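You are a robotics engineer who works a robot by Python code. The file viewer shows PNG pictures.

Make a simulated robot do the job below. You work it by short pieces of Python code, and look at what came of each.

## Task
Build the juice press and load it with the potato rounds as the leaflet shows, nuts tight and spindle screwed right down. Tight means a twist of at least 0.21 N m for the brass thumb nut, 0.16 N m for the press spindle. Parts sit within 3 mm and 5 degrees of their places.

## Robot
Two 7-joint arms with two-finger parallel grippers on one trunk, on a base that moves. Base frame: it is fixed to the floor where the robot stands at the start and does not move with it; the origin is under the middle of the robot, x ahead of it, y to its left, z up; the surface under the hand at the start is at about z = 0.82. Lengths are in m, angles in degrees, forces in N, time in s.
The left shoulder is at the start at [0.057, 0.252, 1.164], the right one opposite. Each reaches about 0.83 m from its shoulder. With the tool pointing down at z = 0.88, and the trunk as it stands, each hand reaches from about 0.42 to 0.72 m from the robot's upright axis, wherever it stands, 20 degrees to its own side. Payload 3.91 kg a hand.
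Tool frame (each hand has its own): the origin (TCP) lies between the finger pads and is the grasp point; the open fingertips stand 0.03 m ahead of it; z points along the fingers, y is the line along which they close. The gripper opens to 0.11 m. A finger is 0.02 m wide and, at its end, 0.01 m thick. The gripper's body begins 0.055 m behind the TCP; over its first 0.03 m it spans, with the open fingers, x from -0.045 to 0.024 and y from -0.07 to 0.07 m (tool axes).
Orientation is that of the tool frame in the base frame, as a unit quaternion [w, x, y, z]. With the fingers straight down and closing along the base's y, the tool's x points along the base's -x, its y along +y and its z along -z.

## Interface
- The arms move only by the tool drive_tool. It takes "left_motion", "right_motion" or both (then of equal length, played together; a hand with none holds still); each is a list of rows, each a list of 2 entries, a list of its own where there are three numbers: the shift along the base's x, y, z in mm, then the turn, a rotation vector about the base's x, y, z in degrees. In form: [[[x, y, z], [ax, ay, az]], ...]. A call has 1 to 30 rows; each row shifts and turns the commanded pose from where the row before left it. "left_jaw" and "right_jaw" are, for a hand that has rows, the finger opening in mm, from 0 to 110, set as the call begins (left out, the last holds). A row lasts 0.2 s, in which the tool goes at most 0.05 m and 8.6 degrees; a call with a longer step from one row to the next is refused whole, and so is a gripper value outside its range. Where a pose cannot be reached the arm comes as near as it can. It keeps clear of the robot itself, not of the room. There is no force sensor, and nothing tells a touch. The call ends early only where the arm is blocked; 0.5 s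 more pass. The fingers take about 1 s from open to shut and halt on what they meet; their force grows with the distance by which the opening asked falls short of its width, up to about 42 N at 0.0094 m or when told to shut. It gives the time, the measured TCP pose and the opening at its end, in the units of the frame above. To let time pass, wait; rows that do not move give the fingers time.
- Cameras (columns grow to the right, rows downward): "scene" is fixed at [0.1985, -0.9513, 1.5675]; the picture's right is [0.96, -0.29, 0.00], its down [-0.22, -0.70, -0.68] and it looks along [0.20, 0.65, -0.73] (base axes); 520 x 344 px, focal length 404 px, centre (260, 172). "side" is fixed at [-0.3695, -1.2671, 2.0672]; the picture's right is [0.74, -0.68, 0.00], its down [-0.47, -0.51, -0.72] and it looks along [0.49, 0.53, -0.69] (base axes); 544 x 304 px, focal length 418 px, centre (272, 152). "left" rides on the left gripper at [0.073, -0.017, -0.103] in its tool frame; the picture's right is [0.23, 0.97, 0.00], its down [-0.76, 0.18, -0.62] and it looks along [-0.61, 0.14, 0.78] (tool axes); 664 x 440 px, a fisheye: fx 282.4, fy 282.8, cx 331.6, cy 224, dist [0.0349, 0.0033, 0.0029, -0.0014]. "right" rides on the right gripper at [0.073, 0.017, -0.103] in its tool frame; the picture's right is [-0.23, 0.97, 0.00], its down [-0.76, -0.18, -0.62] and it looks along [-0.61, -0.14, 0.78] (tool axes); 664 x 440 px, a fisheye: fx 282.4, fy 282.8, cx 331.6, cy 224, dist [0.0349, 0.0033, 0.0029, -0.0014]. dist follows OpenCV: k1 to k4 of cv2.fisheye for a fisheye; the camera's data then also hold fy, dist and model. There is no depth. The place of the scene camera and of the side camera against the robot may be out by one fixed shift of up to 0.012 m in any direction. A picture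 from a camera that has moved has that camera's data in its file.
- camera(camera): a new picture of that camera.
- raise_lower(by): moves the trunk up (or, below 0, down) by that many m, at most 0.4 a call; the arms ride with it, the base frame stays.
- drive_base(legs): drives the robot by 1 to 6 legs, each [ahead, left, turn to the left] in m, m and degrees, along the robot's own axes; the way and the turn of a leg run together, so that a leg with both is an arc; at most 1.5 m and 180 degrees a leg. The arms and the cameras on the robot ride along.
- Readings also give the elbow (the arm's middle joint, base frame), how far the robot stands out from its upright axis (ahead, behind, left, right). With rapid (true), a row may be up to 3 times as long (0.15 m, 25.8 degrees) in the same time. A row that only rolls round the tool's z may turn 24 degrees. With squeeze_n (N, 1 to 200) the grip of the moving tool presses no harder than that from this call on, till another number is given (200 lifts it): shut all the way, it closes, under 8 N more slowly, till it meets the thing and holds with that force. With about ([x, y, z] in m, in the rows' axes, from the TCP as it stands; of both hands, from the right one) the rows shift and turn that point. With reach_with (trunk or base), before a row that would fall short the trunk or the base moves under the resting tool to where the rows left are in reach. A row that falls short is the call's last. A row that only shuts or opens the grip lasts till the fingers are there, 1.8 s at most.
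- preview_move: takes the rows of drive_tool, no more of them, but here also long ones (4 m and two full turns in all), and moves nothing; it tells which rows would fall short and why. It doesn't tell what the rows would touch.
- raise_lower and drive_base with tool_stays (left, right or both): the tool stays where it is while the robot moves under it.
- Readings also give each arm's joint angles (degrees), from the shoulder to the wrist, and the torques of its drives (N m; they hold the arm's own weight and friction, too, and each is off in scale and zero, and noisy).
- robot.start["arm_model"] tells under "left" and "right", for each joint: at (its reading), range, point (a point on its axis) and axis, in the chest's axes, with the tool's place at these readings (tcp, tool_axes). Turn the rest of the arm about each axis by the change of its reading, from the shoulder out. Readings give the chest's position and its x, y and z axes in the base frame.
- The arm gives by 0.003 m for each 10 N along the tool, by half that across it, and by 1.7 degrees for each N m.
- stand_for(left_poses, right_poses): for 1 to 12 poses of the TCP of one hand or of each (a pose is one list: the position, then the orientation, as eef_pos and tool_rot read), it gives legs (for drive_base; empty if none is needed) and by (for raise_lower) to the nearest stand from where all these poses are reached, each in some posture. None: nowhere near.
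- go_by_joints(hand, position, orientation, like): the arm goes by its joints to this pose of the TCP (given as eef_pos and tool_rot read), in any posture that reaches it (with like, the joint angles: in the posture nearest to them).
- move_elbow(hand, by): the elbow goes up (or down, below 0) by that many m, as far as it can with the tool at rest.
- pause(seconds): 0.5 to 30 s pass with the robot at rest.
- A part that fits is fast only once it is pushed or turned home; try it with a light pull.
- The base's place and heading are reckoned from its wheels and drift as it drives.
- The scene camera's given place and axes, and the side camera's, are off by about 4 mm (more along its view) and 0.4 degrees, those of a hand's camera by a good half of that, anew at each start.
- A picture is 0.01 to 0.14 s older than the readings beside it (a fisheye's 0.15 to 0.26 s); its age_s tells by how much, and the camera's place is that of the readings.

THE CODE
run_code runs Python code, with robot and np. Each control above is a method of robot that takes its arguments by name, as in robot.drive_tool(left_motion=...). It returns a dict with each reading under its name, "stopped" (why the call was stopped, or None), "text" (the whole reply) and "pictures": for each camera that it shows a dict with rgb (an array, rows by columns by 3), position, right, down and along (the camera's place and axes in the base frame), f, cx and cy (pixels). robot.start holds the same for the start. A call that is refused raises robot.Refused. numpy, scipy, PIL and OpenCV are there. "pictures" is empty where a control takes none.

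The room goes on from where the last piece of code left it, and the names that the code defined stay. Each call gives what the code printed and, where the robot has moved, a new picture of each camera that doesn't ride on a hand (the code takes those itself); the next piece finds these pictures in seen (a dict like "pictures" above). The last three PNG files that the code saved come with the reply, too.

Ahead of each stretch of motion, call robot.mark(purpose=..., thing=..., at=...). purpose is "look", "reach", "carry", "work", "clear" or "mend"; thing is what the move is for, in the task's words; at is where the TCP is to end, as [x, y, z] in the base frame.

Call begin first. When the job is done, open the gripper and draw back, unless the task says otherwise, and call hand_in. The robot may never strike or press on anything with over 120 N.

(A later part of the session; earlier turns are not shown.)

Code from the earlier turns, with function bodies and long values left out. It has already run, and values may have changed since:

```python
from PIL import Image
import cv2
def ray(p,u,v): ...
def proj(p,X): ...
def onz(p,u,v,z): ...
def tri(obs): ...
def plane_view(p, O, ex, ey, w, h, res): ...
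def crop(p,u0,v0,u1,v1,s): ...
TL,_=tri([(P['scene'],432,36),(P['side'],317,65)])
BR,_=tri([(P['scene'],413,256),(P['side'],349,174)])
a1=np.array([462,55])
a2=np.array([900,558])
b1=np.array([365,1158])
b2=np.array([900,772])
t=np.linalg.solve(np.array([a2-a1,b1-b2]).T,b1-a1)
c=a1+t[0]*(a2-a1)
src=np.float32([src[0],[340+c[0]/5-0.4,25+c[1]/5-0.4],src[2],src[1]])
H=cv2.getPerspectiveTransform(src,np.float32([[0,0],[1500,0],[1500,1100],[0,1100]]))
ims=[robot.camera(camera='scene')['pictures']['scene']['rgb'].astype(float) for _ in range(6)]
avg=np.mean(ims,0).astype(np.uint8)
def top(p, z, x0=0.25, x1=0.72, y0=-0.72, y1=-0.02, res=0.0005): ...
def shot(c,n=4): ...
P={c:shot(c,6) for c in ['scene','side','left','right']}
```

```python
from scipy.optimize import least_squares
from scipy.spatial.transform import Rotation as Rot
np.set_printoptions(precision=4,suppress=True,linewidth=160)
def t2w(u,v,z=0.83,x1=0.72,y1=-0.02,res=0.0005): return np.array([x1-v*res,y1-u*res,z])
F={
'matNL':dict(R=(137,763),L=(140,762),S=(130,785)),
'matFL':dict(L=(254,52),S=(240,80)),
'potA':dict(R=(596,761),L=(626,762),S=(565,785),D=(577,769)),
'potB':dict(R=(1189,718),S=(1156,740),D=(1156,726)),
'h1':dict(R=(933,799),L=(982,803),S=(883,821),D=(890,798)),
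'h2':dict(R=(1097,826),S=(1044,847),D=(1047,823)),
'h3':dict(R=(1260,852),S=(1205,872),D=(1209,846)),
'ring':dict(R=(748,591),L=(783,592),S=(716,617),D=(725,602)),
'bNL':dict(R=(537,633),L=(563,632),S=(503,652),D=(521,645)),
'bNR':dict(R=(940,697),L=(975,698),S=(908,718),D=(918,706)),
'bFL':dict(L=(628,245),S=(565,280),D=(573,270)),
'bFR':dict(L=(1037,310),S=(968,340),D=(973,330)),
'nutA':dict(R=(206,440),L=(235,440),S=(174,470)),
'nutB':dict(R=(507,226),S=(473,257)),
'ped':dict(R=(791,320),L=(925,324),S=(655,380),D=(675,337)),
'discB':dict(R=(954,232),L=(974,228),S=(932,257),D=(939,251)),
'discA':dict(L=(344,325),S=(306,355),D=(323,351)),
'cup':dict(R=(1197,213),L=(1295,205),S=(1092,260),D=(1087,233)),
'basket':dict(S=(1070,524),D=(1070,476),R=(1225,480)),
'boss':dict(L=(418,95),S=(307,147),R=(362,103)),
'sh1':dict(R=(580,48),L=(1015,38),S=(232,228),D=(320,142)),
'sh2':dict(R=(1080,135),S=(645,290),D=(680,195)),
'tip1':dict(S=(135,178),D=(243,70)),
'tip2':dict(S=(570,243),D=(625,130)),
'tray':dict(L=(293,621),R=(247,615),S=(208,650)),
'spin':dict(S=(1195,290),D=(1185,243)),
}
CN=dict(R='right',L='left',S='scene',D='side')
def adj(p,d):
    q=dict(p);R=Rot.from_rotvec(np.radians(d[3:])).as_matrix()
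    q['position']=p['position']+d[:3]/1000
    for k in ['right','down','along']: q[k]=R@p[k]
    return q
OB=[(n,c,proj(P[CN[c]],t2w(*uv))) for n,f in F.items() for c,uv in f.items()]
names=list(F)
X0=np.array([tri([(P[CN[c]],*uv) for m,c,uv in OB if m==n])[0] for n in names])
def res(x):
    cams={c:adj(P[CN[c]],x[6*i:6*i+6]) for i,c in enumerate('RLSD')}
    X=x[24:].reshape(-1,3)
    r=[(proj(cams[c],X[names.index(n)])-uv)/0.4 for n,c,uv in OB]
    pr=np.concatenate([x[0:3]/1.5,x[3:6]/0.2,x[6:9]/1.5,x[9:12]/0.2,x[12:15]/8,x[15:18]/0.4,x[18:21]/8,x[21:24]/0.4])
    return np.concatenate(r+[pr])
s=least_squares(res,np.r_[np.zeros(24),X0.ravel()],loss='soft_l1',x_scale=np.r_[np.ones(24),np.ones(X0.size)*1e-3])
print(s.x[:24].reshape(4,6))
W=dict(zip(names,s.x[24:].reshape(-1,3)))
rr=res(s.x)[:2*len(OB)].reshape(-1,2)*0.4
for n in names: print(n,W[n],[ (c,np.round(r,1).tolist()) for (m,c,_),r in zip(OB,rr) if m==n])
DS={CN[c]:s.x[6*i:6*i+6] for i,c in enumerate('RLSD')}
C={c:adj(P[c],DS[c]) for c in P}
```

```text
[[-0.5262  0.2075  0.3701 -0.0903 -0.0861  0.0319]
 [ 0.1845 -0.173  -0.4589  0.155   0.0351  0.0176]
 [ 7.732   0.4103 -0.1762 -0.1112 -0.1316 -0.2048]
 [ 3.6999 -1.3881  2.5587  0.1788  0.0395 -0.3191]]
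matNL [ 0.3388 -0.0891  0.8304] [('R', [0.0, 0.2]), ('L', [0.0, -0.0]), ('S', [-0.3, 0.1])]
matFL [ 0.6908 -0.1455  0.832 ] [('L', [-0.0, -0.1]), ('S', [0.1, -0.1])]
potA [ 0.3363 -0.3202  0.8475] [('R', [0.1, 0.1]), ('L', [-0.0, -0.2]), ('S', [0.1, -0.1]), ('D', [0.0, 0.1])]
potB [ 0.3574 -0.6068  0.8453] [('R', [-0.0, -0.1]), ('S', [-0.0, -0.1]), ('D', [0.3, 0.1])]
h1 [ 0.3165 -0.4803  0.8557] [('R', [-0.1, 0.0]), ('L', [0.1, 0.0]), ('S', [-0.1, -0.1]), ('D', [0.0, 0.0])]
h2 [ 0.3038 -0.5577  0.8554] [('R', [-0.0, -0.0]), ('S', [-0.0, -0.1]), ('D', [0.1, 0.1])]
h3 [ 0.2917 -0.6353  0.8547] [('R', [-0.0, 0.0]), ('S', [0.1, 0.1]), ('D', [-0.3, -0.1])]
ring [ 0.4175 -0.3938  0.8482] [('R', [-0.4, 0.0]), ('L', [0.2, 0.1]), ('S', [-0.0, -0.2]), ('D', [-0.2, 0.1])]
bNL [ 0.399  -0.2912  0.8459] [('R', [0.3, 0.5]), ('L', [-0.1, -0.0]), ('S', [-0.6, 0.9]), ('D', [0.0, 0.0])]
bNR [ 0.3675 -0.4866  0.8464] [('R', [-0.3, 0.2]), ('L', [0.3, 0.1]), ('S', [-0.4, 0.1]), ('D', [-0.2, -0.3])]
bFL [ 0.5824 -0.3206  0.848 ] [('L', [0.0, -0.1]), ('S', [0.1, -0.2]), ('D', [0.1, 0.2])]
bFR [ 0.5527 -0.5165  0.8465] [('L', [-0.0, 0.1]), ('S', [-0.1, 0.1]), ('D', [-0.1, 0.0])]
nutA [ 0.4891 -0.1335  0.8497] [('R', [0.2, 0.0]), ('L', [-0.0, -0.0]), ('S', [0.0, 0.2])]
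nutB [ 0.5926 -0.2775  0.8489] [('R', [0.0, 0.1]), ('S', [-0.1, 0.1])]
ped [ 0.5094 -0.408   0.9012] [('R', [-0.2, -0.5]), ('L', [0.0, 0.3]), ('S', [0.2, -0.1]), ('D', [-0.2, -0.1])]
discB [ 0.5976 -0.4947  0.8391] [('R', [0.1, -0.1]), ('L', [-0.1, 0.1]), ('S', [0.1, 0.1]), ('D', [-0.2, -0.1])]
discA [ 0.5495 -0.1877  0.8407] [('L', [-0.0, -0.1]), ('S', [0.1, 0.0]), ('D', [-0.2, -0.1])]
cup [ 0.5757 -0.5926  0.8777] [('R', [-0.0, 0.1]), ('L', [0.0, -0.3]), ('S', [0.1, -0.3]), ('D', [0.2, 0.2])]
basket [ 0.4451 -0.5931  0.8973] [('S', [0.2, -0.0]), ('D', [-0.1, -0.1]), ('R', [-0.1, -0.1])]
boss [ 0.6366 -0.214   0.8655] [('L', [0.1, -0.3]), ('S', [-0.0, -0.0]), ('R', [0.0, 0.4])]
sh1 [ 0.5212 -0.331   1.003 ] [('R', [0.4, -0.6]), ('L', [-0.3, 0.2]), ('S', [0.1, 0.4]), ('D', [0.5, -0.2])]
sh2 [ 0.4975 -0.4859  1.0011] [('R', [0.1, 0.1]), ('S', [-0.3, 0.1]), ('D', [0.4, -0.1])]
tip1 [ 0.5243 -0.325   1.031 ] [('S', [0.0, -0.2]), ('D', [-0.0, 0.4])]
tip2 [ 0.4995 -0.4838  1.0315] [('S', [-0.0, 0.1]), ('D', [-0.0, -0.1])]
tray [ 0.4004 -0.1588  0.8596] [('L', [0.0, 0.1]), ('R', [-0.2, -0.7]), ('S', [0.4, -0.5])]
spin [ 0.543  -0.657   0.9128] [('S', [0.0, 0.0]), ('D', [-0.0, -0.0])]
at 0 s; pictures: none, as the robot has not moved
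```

```python
def Rpsi(psi): return Rot.from_euler('z',psi,degrees=True)*Rot.from_quat([0,1,0,0])
def q_of(R): x,y,z,w=R.as_quat(); return [w,x,y,z]
def R_of(q): return Rot.from_quat([q[1],q[2],q[3],q[0]])
S=robot.start
tests={'cup':([0.5757,-0.5926,0.885],20),'cup2':([0.5757,-0.5926,0.885],-99),'ring':([0.4175,-0.3938,0.9],0),'tray':([0.409,-0.104,0.87],-9),'tray2':([0.564,-0.417,0.945],-99),
'discB':([0.5976,-0.4947,0.863],-9),'plate':([0.6366,-0.214,0.875],-9),'beam':([0.304,-0.558,0.87],-99),'spin':([0.543,-0.657,0.93],-99),'spinup':([0.543,-0.657,1.0],-99),'top':([0.51,-0.408,1.14],-99),'nut2':([0.4975,-0.486,1.06],-9),'potA':([0.336,-0.32,0.865],-9)}
p0=np.array(S['right_eef_pos'])
for n,(p,psi) in tests.items():
    try:
        r=robot.preview_move(right_motion=[[((np.array(p)-p0)*1000).tolist(),[0,0,psi]]])
        print(n,r['text'][:600])
    except robot.Refused as e: print(n,'refused',e)
print(r.keys())
print(robot.stand_for(right_poses=[list(p)+q_of(Rpsi(psi)) for p,psi in list(tests.values())[:12]])['text'])
crop(P['side'],150,0,270,120,9).save('a.png')
crop(P['scene'],170,0,290,130,9).save('b.png')
```

```text
cup right hand would fall short: row 1 (row 1: joint 7 at its end (1 is at the shoulder); short by 0.201 m and 9.0 degrees; another posture of the arm reaches the last pose; with reach_with the robot looks for a place from which the rows are in reach)
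cup2 every row is in reach
ring every row is in reach
tray right hand would fall short: row 1 (row 1: the arm would meet the other arm; short by 0.094 m and 2.0 degrees; another posture of the arm reaches the last pose; with reach_with the robot looks for a place from which the rows are in reach)
tray2 every row is in reach
discB every row is in reach
plate right hand would fall short: row 1 (row 1: joint 1, 2 at its end (1 is at the shoulder); short by 0.056 m and 1.0 degrees; another posture of the arm reaches the last pose; with reach_with the robot looks for a place from which the rows are in reach)
beam every row is in reach
spin every row is in reach
spinup every row is in reach
top every row is in reach
nut2 every row is in reach
potA every row is in reach
dict_keys(['stopped', 'text', 'every row is in reach', 'pictures'])
legs: [[0.075, -0.075, 0.0]]
by: 0.0
at 0 s; pictures: scene, side, a.png, b.png
```

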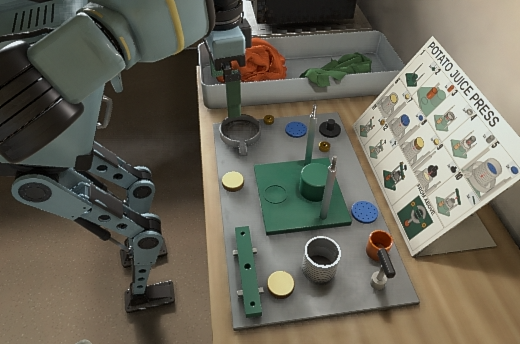

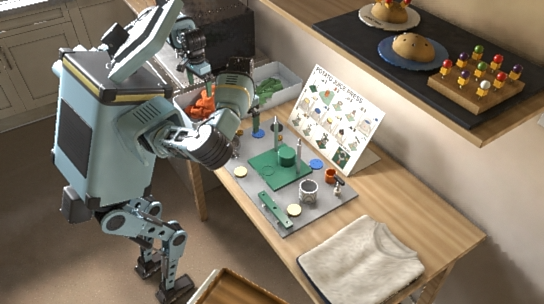

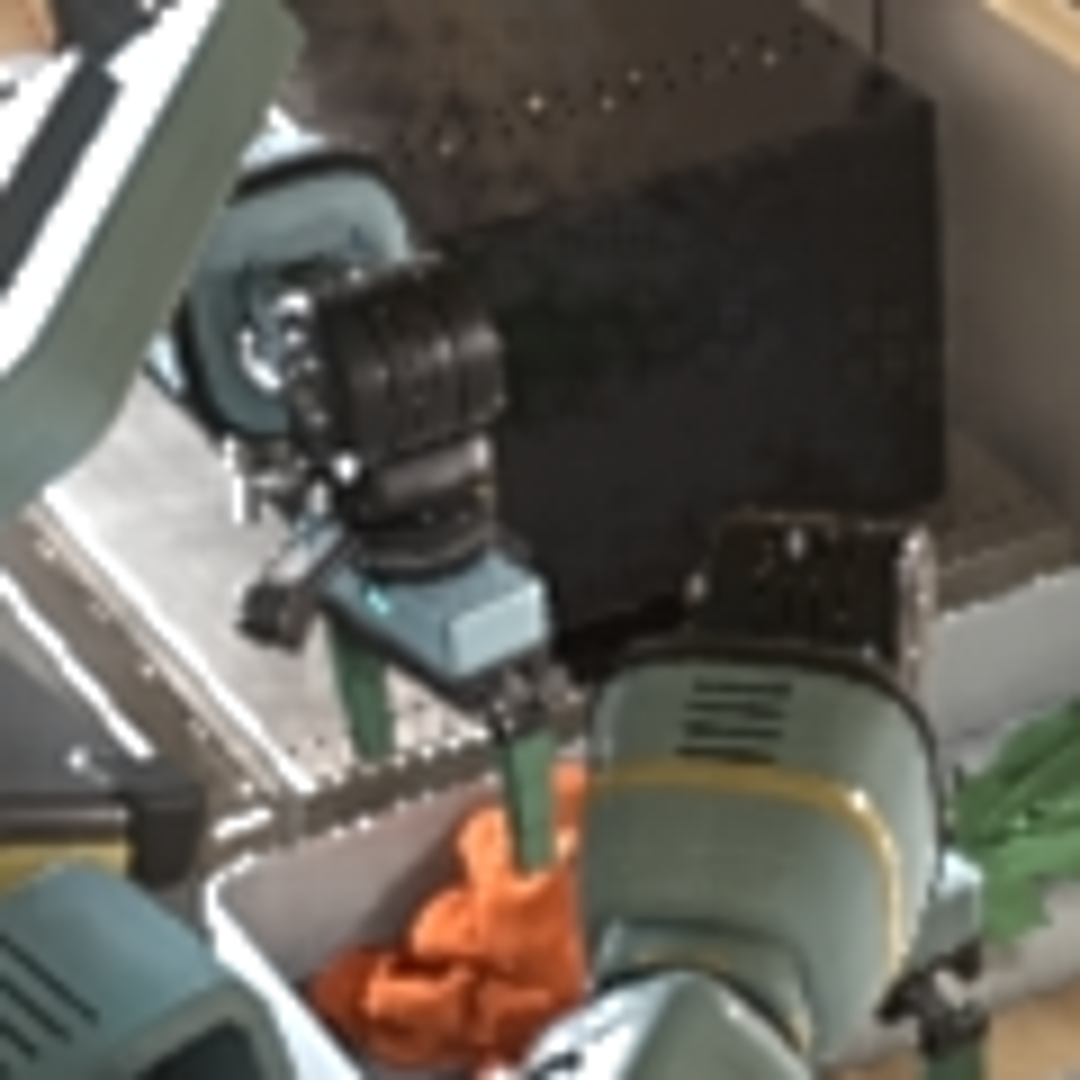

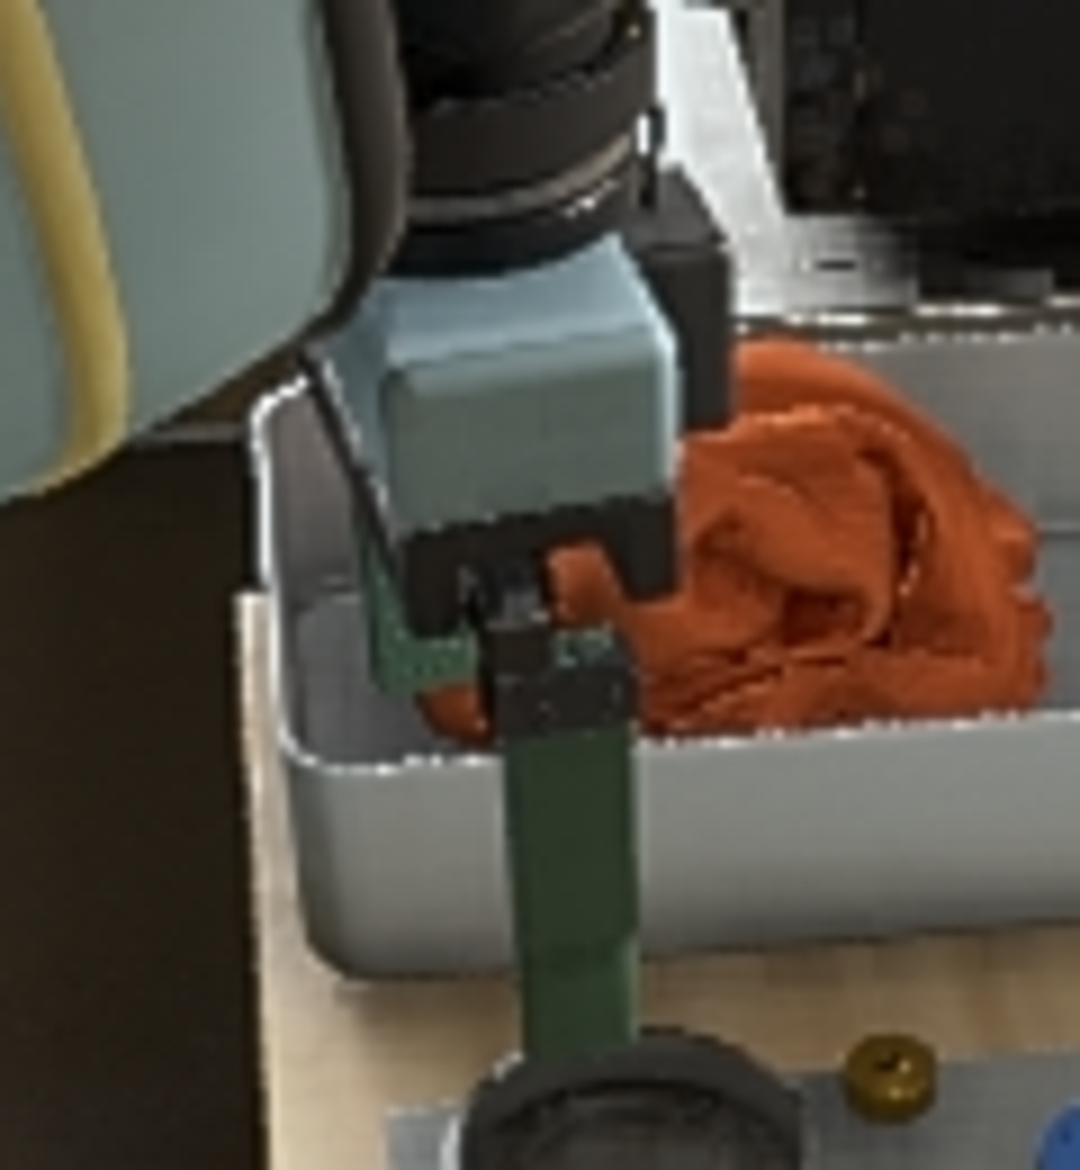

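```python
AM=S['arm_model']
def fk(hand,q,chest=None):
    m=AM[hand]; R=np.eye(3); t=np.zeros(3); pts=[]
    for i in range(7):
        a=np.array(m['axis'][i]);a/=np.linalg.norm(a);p=np.array(m['point'][i])
        pts.append(R@p+t)
        Ri=Rot.from_rotvec(a*np.radians(q[i]-m['at'][i])).as_matrix()
        t=t+R@(p-Ri@p); R=R@Ri
    cp,ca=chest if chest is not None else (np.array(S['chest position']),np.array(S['chest axes']).T)
    return cp+ca@(R@np.array(m['tcp'])+t), ca@R@np.array(m['tool_axes']).T, [cp+ca@x for x in pts]
p,R,pts=fk('right',S['right_joint angles']);print(p,R,np.array(pts))
def ik(hand,p,Rt,q0,ez=None,chest=None):
    lo,hi=np.array(AM[hand]['range']).T
    def f(q):
        pp,R,pts=fk(hand,q,chest)
        r=[(pp-p)*1000,np.degrees(Rot.from_matrix(R@Rt.as_matrix().T).as_rotvec())*5,(q-q0)*0.002]
        if ez is not None: r.append([(pts[3][2]-ez)*30])
        return np.concatenate(r)
    s=least_squares(f,np.clip(q0,lo+1,hi-1),bounds=(lo,hi))
    return s.x,np.linalg.norm(s.fun[:6]),fk(hand,s.x,chest)[2][3]
for n,(p,psi) in tests.items():
    for ez in [1.1,1.2,1.3]:
        q,e,el=ik('right',np.array(p),Rpsi(psi-40 if psi>-50 else psi),np.array([100,30,-60,70,-60,90,0.]),ez)
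        print(n,ez,np.round(q),round(e,1),el)
```

```text
[ 0.3194 -0.383   1.1743] [[-1.      0.0008  0.001 ]
 [ 0.0008  1.     -0.0001]
 [-0.001  -0.0001 -1.    ]] [[ 0.0571 -0.1817  1.1639]
 [ 0.0571 -0.2517  1.1639]
 [ 0.0521 -0.3432  1.2036]
 [ 0.0675 -0.5527  1.3086]
 [ 0.1574 -0.5125  1.3379]
 [ 0.3192 -0.383   1.3643]
 [ 0.3192 -0.3829  1.3092]]
cup 1.1 [ 103.   52.  -87.   40.  -90.   81. -172.] 4.2 [ 0.2824 -0.4947  1.1217]
cup 1.2 [ 104.   52.  -90.   40.  -88.   80. -172.] 4.2 [ 0.283  -0.4948  1.1252]
cup 1.3 [ 106.   52.  -93.   40.  -86.   79. -172.] 4.3 [ 0.2835 -0.4949  1.1286]
cup2 1.1 [  96.   49.  -64.   36. -106.   87.  -96.] 0.0 [ 0.2876 -0.485   1.1002]
cup2 1.2 [ 122.   44. -147.   36.  -42.   67. -102.] 0.0 [ 0.3095 -0.4704  1.1723]
cup2 1.3 [ 122.   44. -147.   36.  -42.   67. -102.] 0.2 [ 0.3093 -0.4707  1.1727]
ring 1.1 [  75.   73.  -58.  115. -102.   89. -101.] 0.0 [ 0.1598 -0.5632  1.1001]
ring 1.2 [ 139.   71. -133.  115.  -91.   69.  -99.] 0.0 [ 0.1816 -0.5597  1.1998]
ring 1.3 [ 149.   67. -147.  115.  -87.   63.  -99.] 0.1 [ 0.1908 -0.5511  1.228 ]
tray 1.1 [ 102.   32.  -95.  115. -104.   84.  -47.] 0.0 [ 0.3477 -0.4037  1.1   ]
tray 1.2 [ 124.   26. -120.  115.  -93.   63.  -44.] 0.0 [ 0.3653 -0.3755  1.1999]
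tray 1.3 [ 142.   10. -144.  115.  -76.   37.  -47.] 0.0 [ 0.3597 -0.2919  1.2998]
tray2 1.1 [  94.   53.  -63.   78. -104.   98.  -60.] 0.0 [ 0.2694 -0.5017  1.1001]
tray2 1.2 [ 127.   53. -116.   78.  -79.   77.  -59.] 0.0 [ 0.2748 -0.5026  1.1998]
tray2 1.3 [ 143.   44. -147.   78.  -59.   62.  -65.] 0.0 [ 0.2891 -0.47    1.2646]
discB 1.1 [  98.   48.  -79.   51.  -98.   82. -128.] 0.0 [ 0.293  -0.4795  1.1   ]
discB 1.2 [ 125.   39. -147.   51.  -47.   60. -136.] 0.0 [ 0.3243 -0.4507  1.1894]
discB 1.3 [ 125.   40. -147.   51.  -47.   60. -136.] 0.1 [ 0.3242 -0.4508  1.1895]
plate 1.1 [ 102.   24.  -85.   58. -100.   84.  -97.] 0.0 [ 0.3668 -0.3595  1.1   ]
plate 1.2 [ 124.   16. -137.   58.  -55.   61. -103.] 0.0 [ 0.3814 -0.3235  1.1996]
plate 1.3 [ 127.   12. -147.   58.  -43.   57. -107.] 0.1 [ 0.3829 -0.305   1.2154]
beam 1.1 [ 148.  108. -133.  112. -104.   84.  -72.] 0.0 [-0.0015 -0.5744  1.1003]
beam 1.2 [ 72. 103. -74. 112. -92.  63. -70.] 0.0 [ 0.0301 -0.5828  1.1999]
beam 1.3 [ 12. 119. -36. 112. -73.  37. -74.] 0.0 [ 0.1096 -0.5525  1.2996]
spin 1.1 [  92.   47.  -24.   29. -140.   98. -111.] 0.0 [ 0.2868 -0.486   1.1011]
spin 1.2 [ 124.   49. -147.   29.  -42.   75. -111.] 0.0 [ 0.2904 -0.4903  1.1805]
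spin 1.3 [ 124.   49. -147.   30.  -42.   74. -110.] 0.3 [ 0.2899 -0.4907  1.181 ]
spinup 1.1 [  98.   43.   -5.   30. -164.  108. -117.] 0.1 [ 0.3024 -0.4751  1.1245]
spinup 1.2 [ 128.   53. -123.   30.  -66.   86. -106.] 0.0 [ 0.2772 -0.5005  1.1995]
spinup 1.3 [ 133.   49. -147.   31.  -47.   81. -109.] 0.2 [ 0.2831 -0.4923  1.2157]
top 1.1 [121.  58. -71.  87. -87. 115. -51.] 0.1 [ 0.2539 -0.5194  1.1987]
top 1.2 [122.  58. -72.  87. -87. 115. -51.] 0.0 [ 0.2534 -0.5196  1.2   ]
top 1.3 [ 159.   55. -127.   87.  -66.   93.  -57.] 0.0 [ 0.2203 -0.5097  1.2998]
nut2 1.1 [  94.   64.  -46.   87. -101.  115. -114.] 0.0 [ 0.2205 -0.5406  1.1254]
nut2 1.2 [ 129.   69.  -96.   87.  -85.   99. -113.] 0.0 [ 0.2001 -0.5515  1.1998]
nut2 1.3 [ 164.   59. -147.   87.  -66.   81. -118.] 0.0 [ 0.1944 -0.5301  1.2875]
potA 1.1 [  76.   75.  -72.  134. -110.   83.  -72.] 0.0 [ 0.154  -0.565   1.1001]
potA 1.2 [ 138.   68. -141.  134. -104.   63.  -66.] 0.0 [ 0.1957 -0.5536  1.1998]
potA 1.3 [ 142.   66. -147.  134. -104.   60.  -65.] 0.1 [ 0.2026 -0.5483  1.214 ]
at 0 s; pictures: none, as the robot has not moved
```

```python
U=np.array([np.cos(np.radians(-9.1)),np.sin(np.radians(-9.1)),0]);V=np.array([-U[1],U[0],0])
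def segd(a,b,p):
    t=np.clip((p-a)@(b-a)/((b-a)@(b-a)),0,1);return np.linalg.norm(a+t*(b-a)-p)
tips=[np.array([0.5215,-0.3305,1.031]),np.array([0.4973,-0.4855,1.031])]
T2={'cup':([0.5757,-0.5926,0.885],-99),'tray':([0.409,-0.104,0.87],-9),'discB':([0.5976,-0.4947,0.863],-9),'nutB':([0.5926,-0.2775,0.865],-60),'plate':([0.6366,-0.214,0.875],-50),'beam':([0.304,-0.558,0.87],-99),'potB':([0.357,-0.607,0.865],-9),'potA':([0.336,-0.32,0.865],-9),'top':([0.51,-0.408,1.14],-99)}
for sh in [(0.05,-0.09),(0.075,-0.04)]:
  ch=(np.array(S['chest position'])+[sh[0],sh[1],0],np.array(S['chest axes']).T)
  print(sh)
  for n,(p,psi) in T2.items():
    for ez in [1.05,1.15,1.3]:
        q,e,el=ik('right',np.array(p),Rpsi(psi),np.array([100,30,-60,70,-60,90,0.]),ez,ch)
        w=fk('right',q,ch)[2][5]
        print(' ',n,ez,np.round(q),round(e,1),el,[round(segd(el,w,t),3) for t in tips])
```

```text
(0.05, -0.09)
  cup 1.05 [  72.   57.  -40.   77. -114.   97.  -72.] 0.0 [ 0.2687 -0.6111  1.0502] [np.float64(0.268), np.float64(0.118)]
  cup 1.15 [ 112.   64. -102.   77.  -88.   76.  -68.] 0.0 [ 0.2785 -0.6282  1.1499] [np.float64(0.271), np.float64(0.13)]
  cup 1.3 [ 138.   55. -147.   77.  -65.   59.  -73.] 0.0 [ 0.3056 -0.6037  1.2238] [np.float64(0.271), np.float64(0.133)]
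  tray 1.05 [  94.   17.  -88.  114. -110.   94.  -75.] 0.0 [ 0.4131 -0.4124  1.05  ] [np.float64(0.112), np.float64(0.113)]
  tray 1.15 [ 113.   15. -108.  114.  -98.   74.  -70.] 0.0 [ 0.4361 -0.3979  1.15  ] [np.float64(0.133), np.float64(0.16)]
  tray 1.3 [ 142.   -4. -136.  114.  -75.   37.  -72.] 0.0 [ 0.4092 -0.2983  1.2998] [np.float64(0.224), np.float64(0.327)]
  discB 1.05 [  80.   52.  -56.   81. -111.   93. -148.] 0.0 [ 0.3031 -0.5871  1.0501] [np.float64(0.181), np.float64(0.044)]
  discB 1.15 [ 113.   55. -108.   81.  -88.   71. -145.] 0.0 [ 0.3228 -0.5965  1.1499] [np.float64(0.182), np.float64(0.066)]
  discB 1.3 [ 135.   44. -147.   81.  -64.   53. -150.] 0.0 [ 0.3522 -0.5593  1.2288] [np.float64(0.182), np.float64(0.08)]
  nutB 1.05 [  90.   33.  -72.   88. -110.   93.  -69.] 0.0 [ 0.3786 -0.4997  1.0501] [np.float64(0.027), np.float64(0.078)]
  nutB 1.15 [ 113.   33. -107.   88.  -90.   72.  -65.] 0.0 [ 0.401  -0.4999  1.1499] [np.float64(0.053), np.float64(0.111)]
  nutB 1.3 [ 136.   17. -147.   88.  -58.   45.  -74.] 0.0 [ 0.4159 -0.4249  1.2607] [np.float64(0.077), np.float64(0.184)]
  plate 1.05 [  92.   19.  -69.   72. -114.   95.  -82.] 0.0 [ 0.4104 -0.4233  1.0501] [np.float64(0.027), np.float64(0.107)]
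  plate 1.15 [ 113.   20. -107.   72.  -85.   73.  -78.] 0.0 [ 0.4299 -0.4267  1.1499] [np.float64(0.078), np.float64(0.144)]
  plate 1.3 [ 133.    5. -147.   72.  -45.   50.  -91.] 0.1 [ 0.4307 -0.3559  1.2459] [np.float64(0.126), np.float64(0.235)]
  beam 1.05 [ 154.  120. -139.  133. -112.   94.  -61.] 0.0 [ 0.0066 -0.6394  1.0502] [np.float64(0.316), np.float64(0.208)]
  beam 1.15 [ 115.  108. -113.  133. -106.   74.  -54.] 0.0 [ 0.0296 -0.6664  1.1502] [np.float64(0.316), np.float64(0.208)]
  beam 1.3 [ 23. 118. -44. 133. -98.  39. -45.] 0.0 [ 0.1308 -0.6461  1.2997] [np.float64(0.316), np.float64(0.208)]
  potB 1.05 [ 166.  114. -147.  118. -110.   92. -157.] 0.0 [ 0.0516 -0.6516  1.052 ] [np.float64(0.323), np.float64(0.187)]
  potB 1.15 [ 117.  101. -113.  118. -100.   73. -152.] 0.0 [ 0.0711 -0.6736  1.1503] [np.float64(0.323), np.float64(0.187)]
  potB 1.3 [   8.  119.  -31.  118.  -81.   36. -152.] 0.0 [ 0.1717 -0.6401  1.2996] [np.float64(0.323), np.float64(0.187)]
  potA 1.05 [  74.   61.  -74.  144. -117.   93.  -91.] 1.3 [ 0.257  -0.6177  1.05  ] [np.float64(0.186), np.float64(0.199)]
  potA 1.15 [ 114.   58. -118.  144. -113.   74.  -82.] 1.3 [ 0.3038 -0.6114  1.1498] [np.float64(0.186), np.float64(0.19)]
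  potA 1.3 [ 139.   44. -147.  144. -112.   53.  -73.] 1.3 [ 0.3456 -0.56    1.2482] [np.float64(0.186), np.float64(0.199)]
  top 1.05 [120.  56. -68. 104. -80. 115. -30.] 0.2 [ 0.3127 -0.6032  1.195 ] [np.float64(0.3), np.float64(0.245)]
  top 1.15 [120.  56. -68. 104. -80. 115. -30.] 0.1 [ 0.3127 -0.6032  1.1952] [np.float64(0.3), np.float64(0.246)]
  top 1.3 [ 158.   55. -118.  104.  -65.   93.  -37.] 0.0 [ 0.2702 -0.5997  1.2998] [np.float64(0.309), np.float64(0.297)]
(0.075, -0.04)
  cup 1.05 [  66.   61.  -32.   75. -114.   97.  -79.] 0.0 [ 0.2687 -0.5746  1.0502] [np.float64(0.261), np.float64(0.109)]
  cup 1.15 [ 111.   69. -102.   75.  -87.   76.  -75.] 0.0 [ 0.2764 -0.5927  1.1498] [np.float64(0.268), np.float64(0.124)]
  cup 1.3 [ 139.   61. -147.   75.  -67.   61.  -79.] 0.0 [ 0.3013 -0.5753  1.215 ] [np.float64(0.268), np.float64(0.128)]
  tray 1.05 [  93.   26.  -89.  125. -111.   94.  -73.] 0.0 [ 0.4222 -0.4121  1.05  ] [np.float64(0.105), np.float64(0.107)]
  tray 1.15 [ 113.   23. -110.  125. -102.   74.  -68.] 0.0 [ 0.449  -0.3964  1.15  ] [np.float64(0.127), np.float64(0.156)]
  tray 1.3 [ 142.    4. -138.  125.  -88.   38.  -64.] 0.0 [ 0.4373 -0.2961  1.2998] [np.float64(0.22), np.float64(0.323)]
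  discB 1.05 [  74.   57.  -49.   83. -111.   93. -154.] 0.0 [ 0.2959 -0.5598  1.0502] [np.float64(0.178), np.float64(0.037)]
  discB 1.15 [ 112.   62. -107.   83.  -88.   71. -150.] 0.0 [ 0.3147 -0.5711  1.1499] [np.float64(0.181), np.float64(0.061)]
  discB 1.3 [ 136.   52. -147.   83.  -68.   54. -154.] 0.0 [ 0.3444 -0.5429  1.2228] [np.float64(0.181), np.float64(0.077)]
  nutB 1.05 [  87.   42.  -70.   96. -110.   93.  -70.] 0.0 [ 0.3726 -0.4937  1.0501] [np.float64(0.026), np.float64(0.084)]
  nutB 1.15 [ 113.   43. -107.   96.  -93.   72.  -66.] 0.0 [ 0.3963 -0.4958  1.1499] [np.float64(0.053), np.float64(0.113)]
  nutB 1.3 [ 138.   27. -147.   96.  -66.   45.  -72.] 0.0 [ 0.4207 -0.4281  1.2624] [np.float64(0.078), np.float64(0.184)]
  plate 1.05 [  90.   29.  -70.   83. -112.   95.  -81.] 0.0 [ 0.415  -0.4282  1.0501] [np.float64(0.026), np.float64(0.1)]
  plate 1.15 [ 113.   30. -106.   83.  -89.   74.  -77.] 0.0 [ 0.4351 -0.4317  1.1499] [np.float64(0.078), np.float64(0.14)]
  plate 1.3 [ 136.   14. -147.   83.  -53.   47.  -88.] 0.0 [ 0.4452 -0.3565  1.2607] [np.float64(0.131), np.float64(0.241)]
  beam 1.05 [ 148.  126. -129.  128. -111.   94.  -73.] 0.0 [-0.0039 -0.5749  1.0502] [np.float64(0.316), np.float64(0.208)]
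  beam 1.15 [ 115.  116. -112.  128. -104.   74.  -66.] 0.0 [ 0.0124 -0.6034  1.1501] [np.float64(0.316), np.float64(0.208)]
  beam 1.3 [ 38. 119. -61. 128. -92.  39. -61.] 0.0 [ 0.1136 -0.5964  1.2998] [np.float64(0.316), np.float64(0.208)]
  potB 1.05 [ 159.  118. -137.  113. -110.   93. -168.] 0.0 [ 0.0486 -0.5946  1.0503] [np.float64(0.323), np.float64(0.187)]
  potB 1.15 [ 116.  107. -111.  113.  -98.   73. -163.] 0.0 [ 0.0636 -0.6185  1.1502] [np.float64(0.323), np.float64(0.187)]
  potB 1.3 [  18.  118.  -43.  113.  -74.   36. -166.] 0.0 [ 0.169  -0.5948  1.2995] [np.float64(0.323), np.float64(0.187)]
  potA 1.05 [  51.   69.  -51.  144. -116.   93. -104.] 19.8 [ 0.2121 -0.5951  1.0491] [np.float64(0.165), np.float64(0.2)]
  potA 1.15 [ 114.   71. -120.  144. -113.   73.  -95.] 19.8 [ 0.2631 -0.5987  1.1484] [np.float64(0.165), np.float64(0.192)]
  potA 1.3 [ 138.   62. -147.  144. -112.   61.  -90.] 19.8 [ 0.2966 -0.5792  1.2079] [np.float64(0.165), np.float64(0.191)]
  top 1.05 [121.  65. -69. 107. -78. 115. -36.] 0.2 [ 0.2943 -0.5822  1.1944] [np.float64(0.299), np.float64(0.248)]
  top 1.15 [121.  65. -69. 107. -78. 115. -36.] 0.1 [ 0.2943 -0.5822  1.1946] [np.float64(0.299), np.float64(0.248)]
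  top 1.3 [ 169.   61. -130.  107.  -65.   93.  -43.] 0.0 [ 0.251  -0.5729  1.2998] [np.float64(0.309), np.float64(0.298)]
at 0 s; pictures: none, as the robot has not moved
```

```python
crop(P['side'],120,170,340,304,6).save('a.png')
crop(P['right'],0,0,300,300,4).save('b.png')
for z in [0,0.45,0.8,1.0]:
    print(z,onz(C['side'],217,268,z),onz(C['scene'],82,341,z),onz(C['right'],197,37,z),onz(C['right'],180,50,z))
```

```text
0 [ 0.249  -0.1508  0.    ] [-0.2671 -0.208   0.    ] [ 0.0877 -0.9333 -0.    ] [ 0.1097 -1.0343  0.    ]
0.45 [ 0.1153 -0.3938  0.45  ] [-0.1312 -0.4213  0.45  ] [ 0.1433 -0.7331  0.45  ] [ 0.1576 -0.7986  0.45  ]
0.8 [ 0.0113 -0.5828  0.8   ] [-0.0255 -0.5872  0.8   ] [ 0.1866 -0.5775  0.8   ] [ 0.1948 -0.6152  0.8   ]
1.0 [-0.0481 -0.6908  1.    ] [ 0.0349 -0.682   1.    ] [ 0.2114 -0.4885  1.    ] [ 0.2161 -0.5104  1.    ]
at 0 s; pictures: a.png, b.png
```

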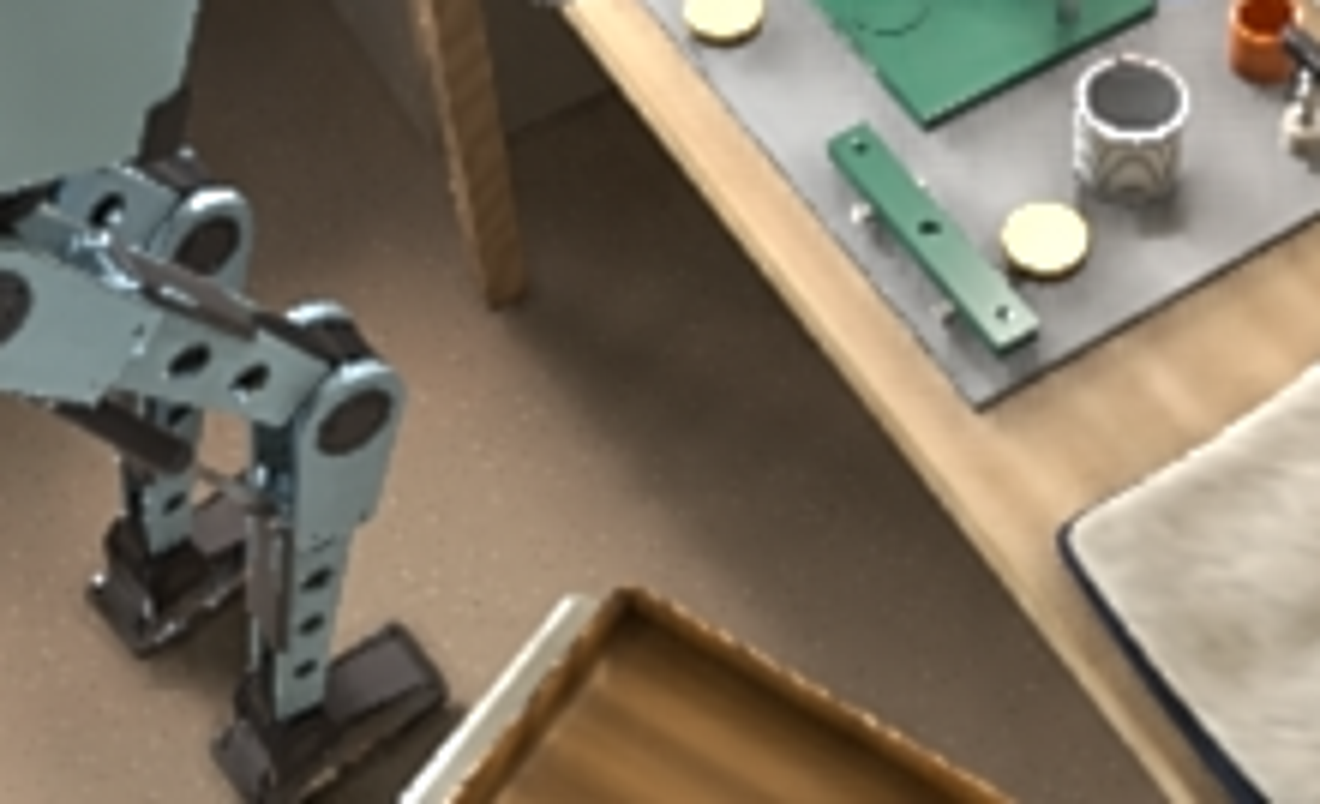

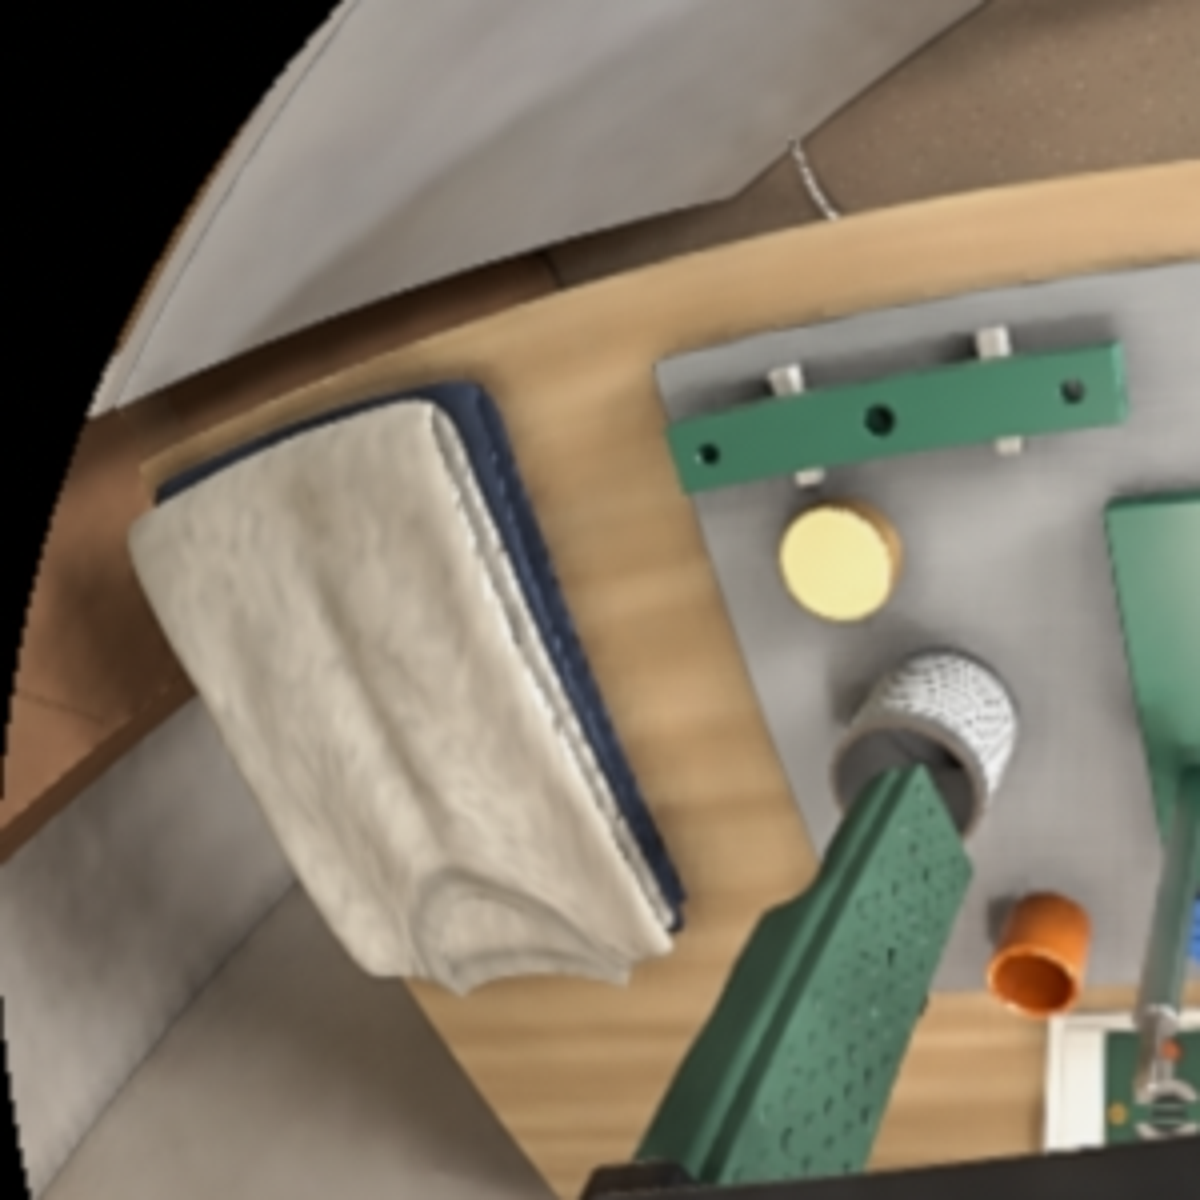

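```python
robot.mark(purpose="reach",thing="cup",at=[0.5757,-0.5926,0.885])
r=robot.drive_base(legs=[[0.01,-0.09,0]])
print(r['text'])
ST=r
P1={c:shot(c,4) for c in ['left','right']}
C1={c:adj(P1[c],DS[c]) for c in P1}
Image.fromarray(top(C1['right'],0.847)).save('a.png')
Image.fromarray(top(C1['left'],0.847)).save('b.png')
```

```text
clock: 1.3
left_eef_pos: [0.3718, -0.1501, 1.1258]
left_tool_rot: [-0.001, 0.0, 1.0, 0.001]
left_opening: 0.1096
left_joint angles: [132.2, 4.2, -81.4, 99.3, -70.4, 96.4, -82.3]
left_joint torques: [12.54, 2.05, 8.53, -2.31, -0.03, 0.02, 0.0]
left_elbow: [0.3844, 0.1568, 1.2718]
right_eef_pos: [0.3299, -0.4772, 1.1726]
right_tool_rot: [0.0, 0.0, 1.0, 0.0]
right_opening: 0.1103
right_joint angles: [31.2, 113.6, 19.3, 123.8, -55.5, 97.2, -141.4]
right_joint torques: [6.41, 10.64, 6.08, -4.02, -0.19, -0.23, -0.07]
right_elbow: [0.0779, -0.6426, 1.3098]
trunk travel left (down, up): [-0.425, 0.089]
robot x, y, heading: [0.0128, -0.0877, -0.1]
stands out: [0.445, 0.28, 0.315, 0.635]
chest position: [0.0499, -0.0931, 1.1722]
chest axes: [[0.9128, 0.0004, -0.4084], [0.0004, 1.0, 0.0018], [0.4084, -0.0018, 0.9128]]
at 1 s; pictures: scene, side, a.png, b.png
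```

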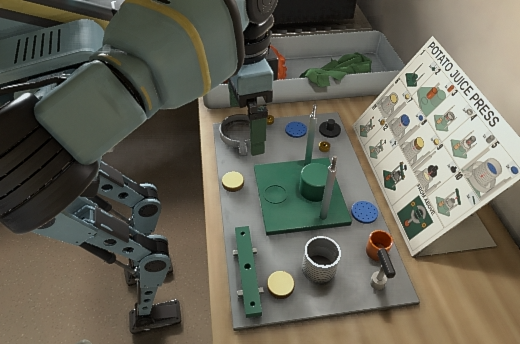

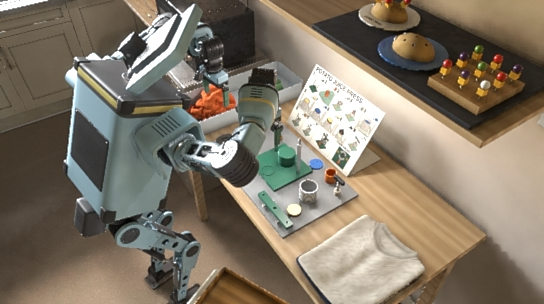

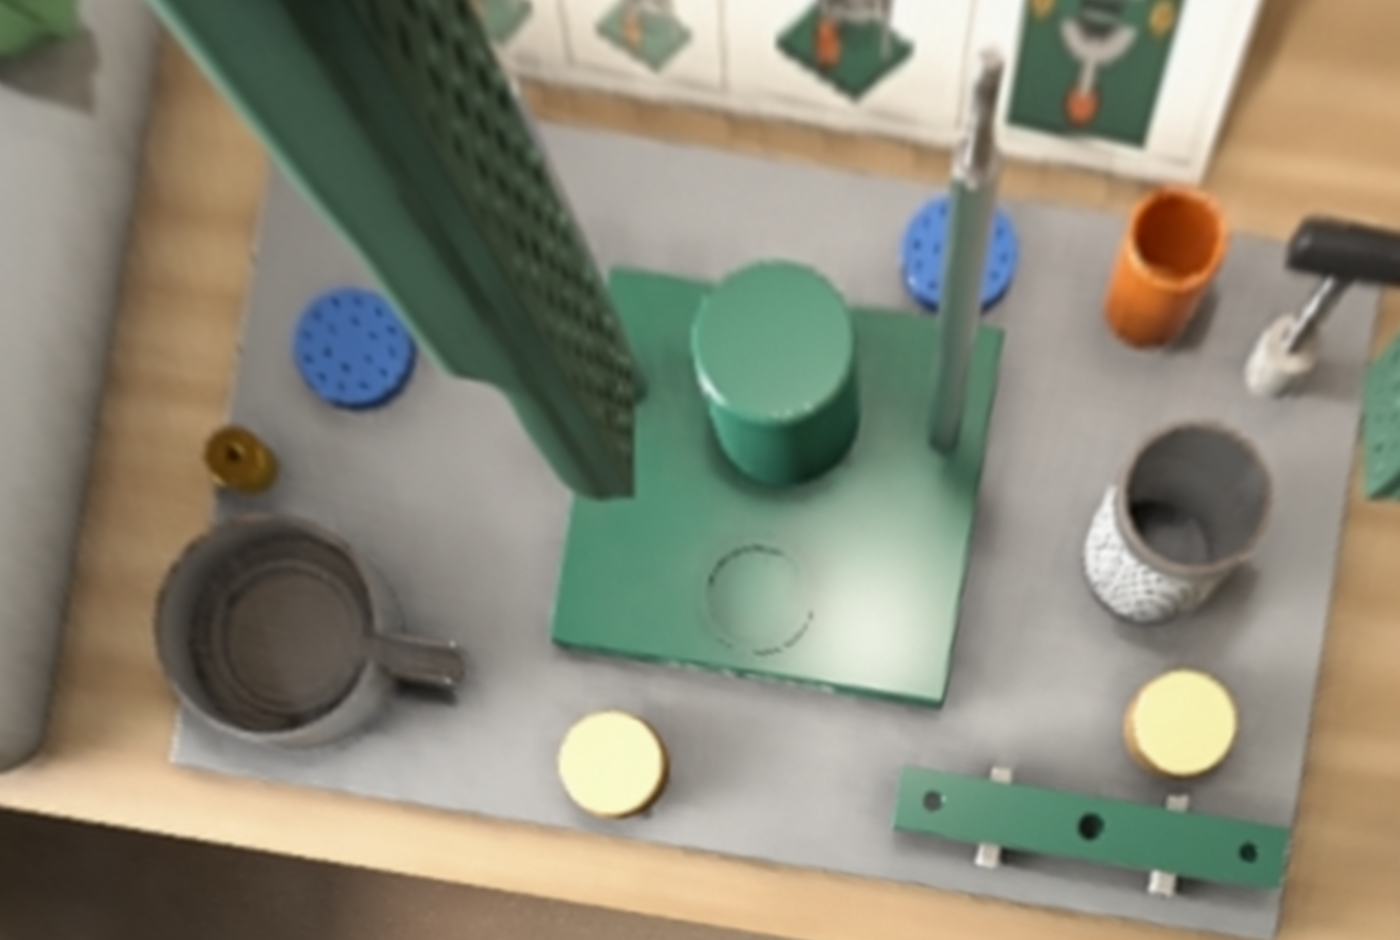

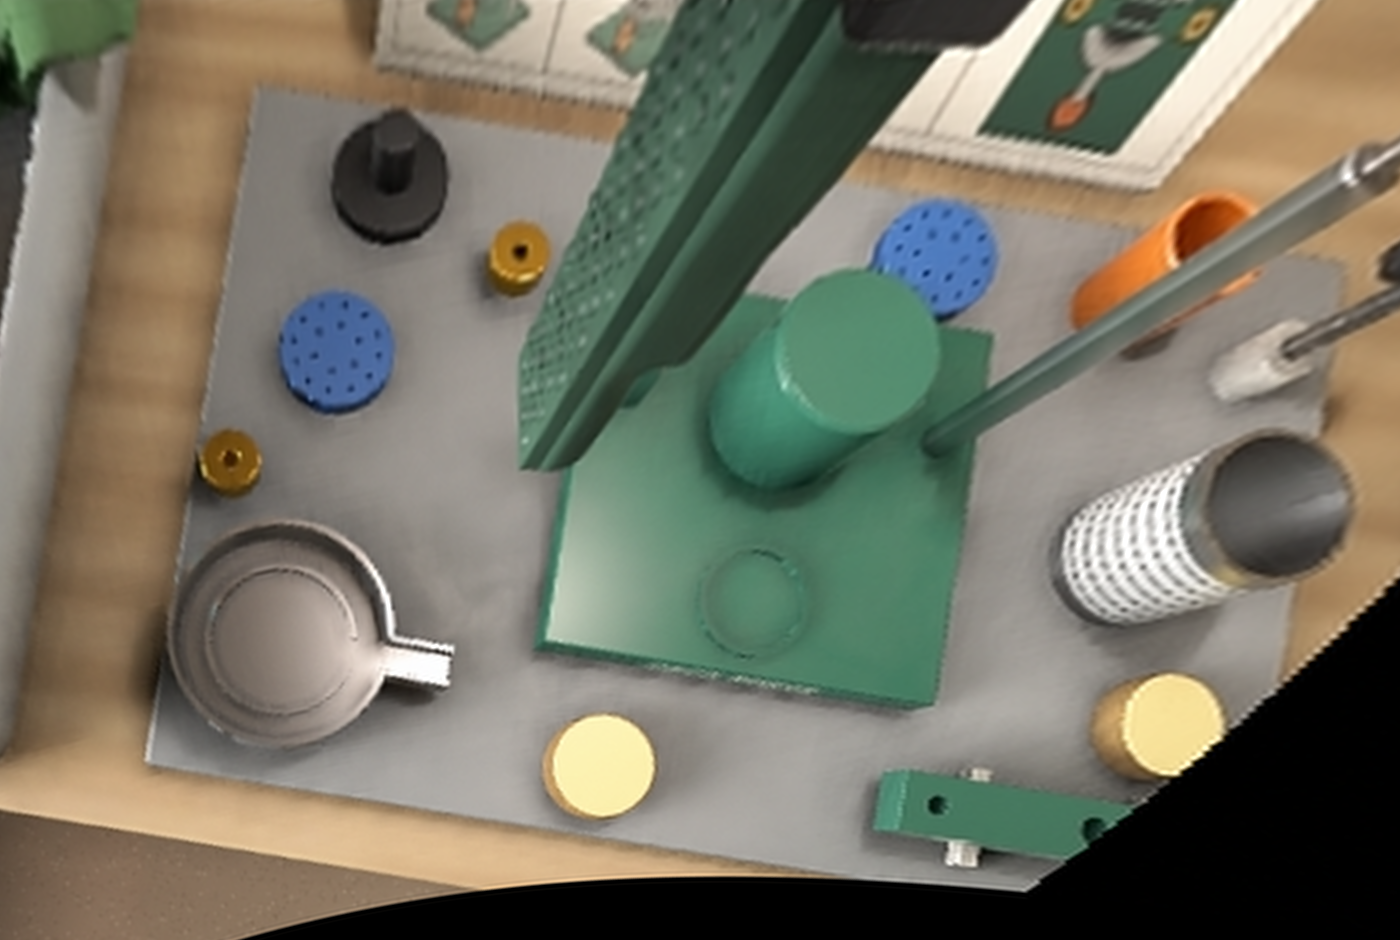

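```python
def state(r):
    return np.array(r['right_eef_pos']),R_of(r['right_tool_rot'])
r=robot.camera(camera='right'); print(r.keys()); print(r['text'])
tp,tR=state(ST)
pc=P1['right']
def totool(pc,tp,tR):
    q=dict(pc);M=tR.as_matrix().T
    q['position']=M@(pc['position']-tp)
    for k in ['right','down','along']: q[k]=M@pc[k]
    return q
pt=totool(pc,tp,tR);print({k:pt[k] for k in ['position','right','down','along']})
pt0=totool(P['right'],*state(S));print({k:pt0[k] for k in ['position','right','down','along']})
def overlay(p,pts,box,s,lines=()):
    u0,v0,u1,v1=box
    im=np.array(crop(p,u0,v0,u1,v1,s))
    f=lambda X:((proj(p,np.asarray(X))-[u0,v0]+0.5)*s-0.5)
    for L in lines:
        for x in f(L): cv2.circle(im,(int(round(x[0])),int(round(x[1]))),1,(255,0,255),-1)
    for X in pts:
        x=f(X);cv2.drawMarker(im,(int(round(x[0])),int(round(x[1]))),(255,0,0),cv2.MARKER_CROSS,9,1)
    return Image.fromarray(im)
fp=[[x,y*0.0551,z] for x in(-0.01,0.01) for y in(-1,1) for z in (0.03,0.02,0.0,-0.03)]
overlay(pt,fp,(150,130,270,310),7).save('a.png')
overlay(pt,fp,(410,130,550,270),8).save('b.png')
```

```text
dict_keys(['stopped', 'text', 'taken', 'pictures'])
taken
{'position': array([ 0.0724,  0.0173, -0.1038]), 'right': array([-0.2275,  0.9738, -0.0023]), 'down': array([-0.7625, -0.1796, -0.6216]), 'along': array([-0.6057, -0.1397,  0.7834])}
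{'position': array([ 0.0721,  0.0185, -0.1028]), 'right': array([-0.2271,  0.9739, -0.0002]), 'down': array([-0.763 , -0.1781, -0.6213]), 'along': array([-0.6051, -0.141 ,  0.7836])}
at 1 s; pictures: a.png, b.png
```

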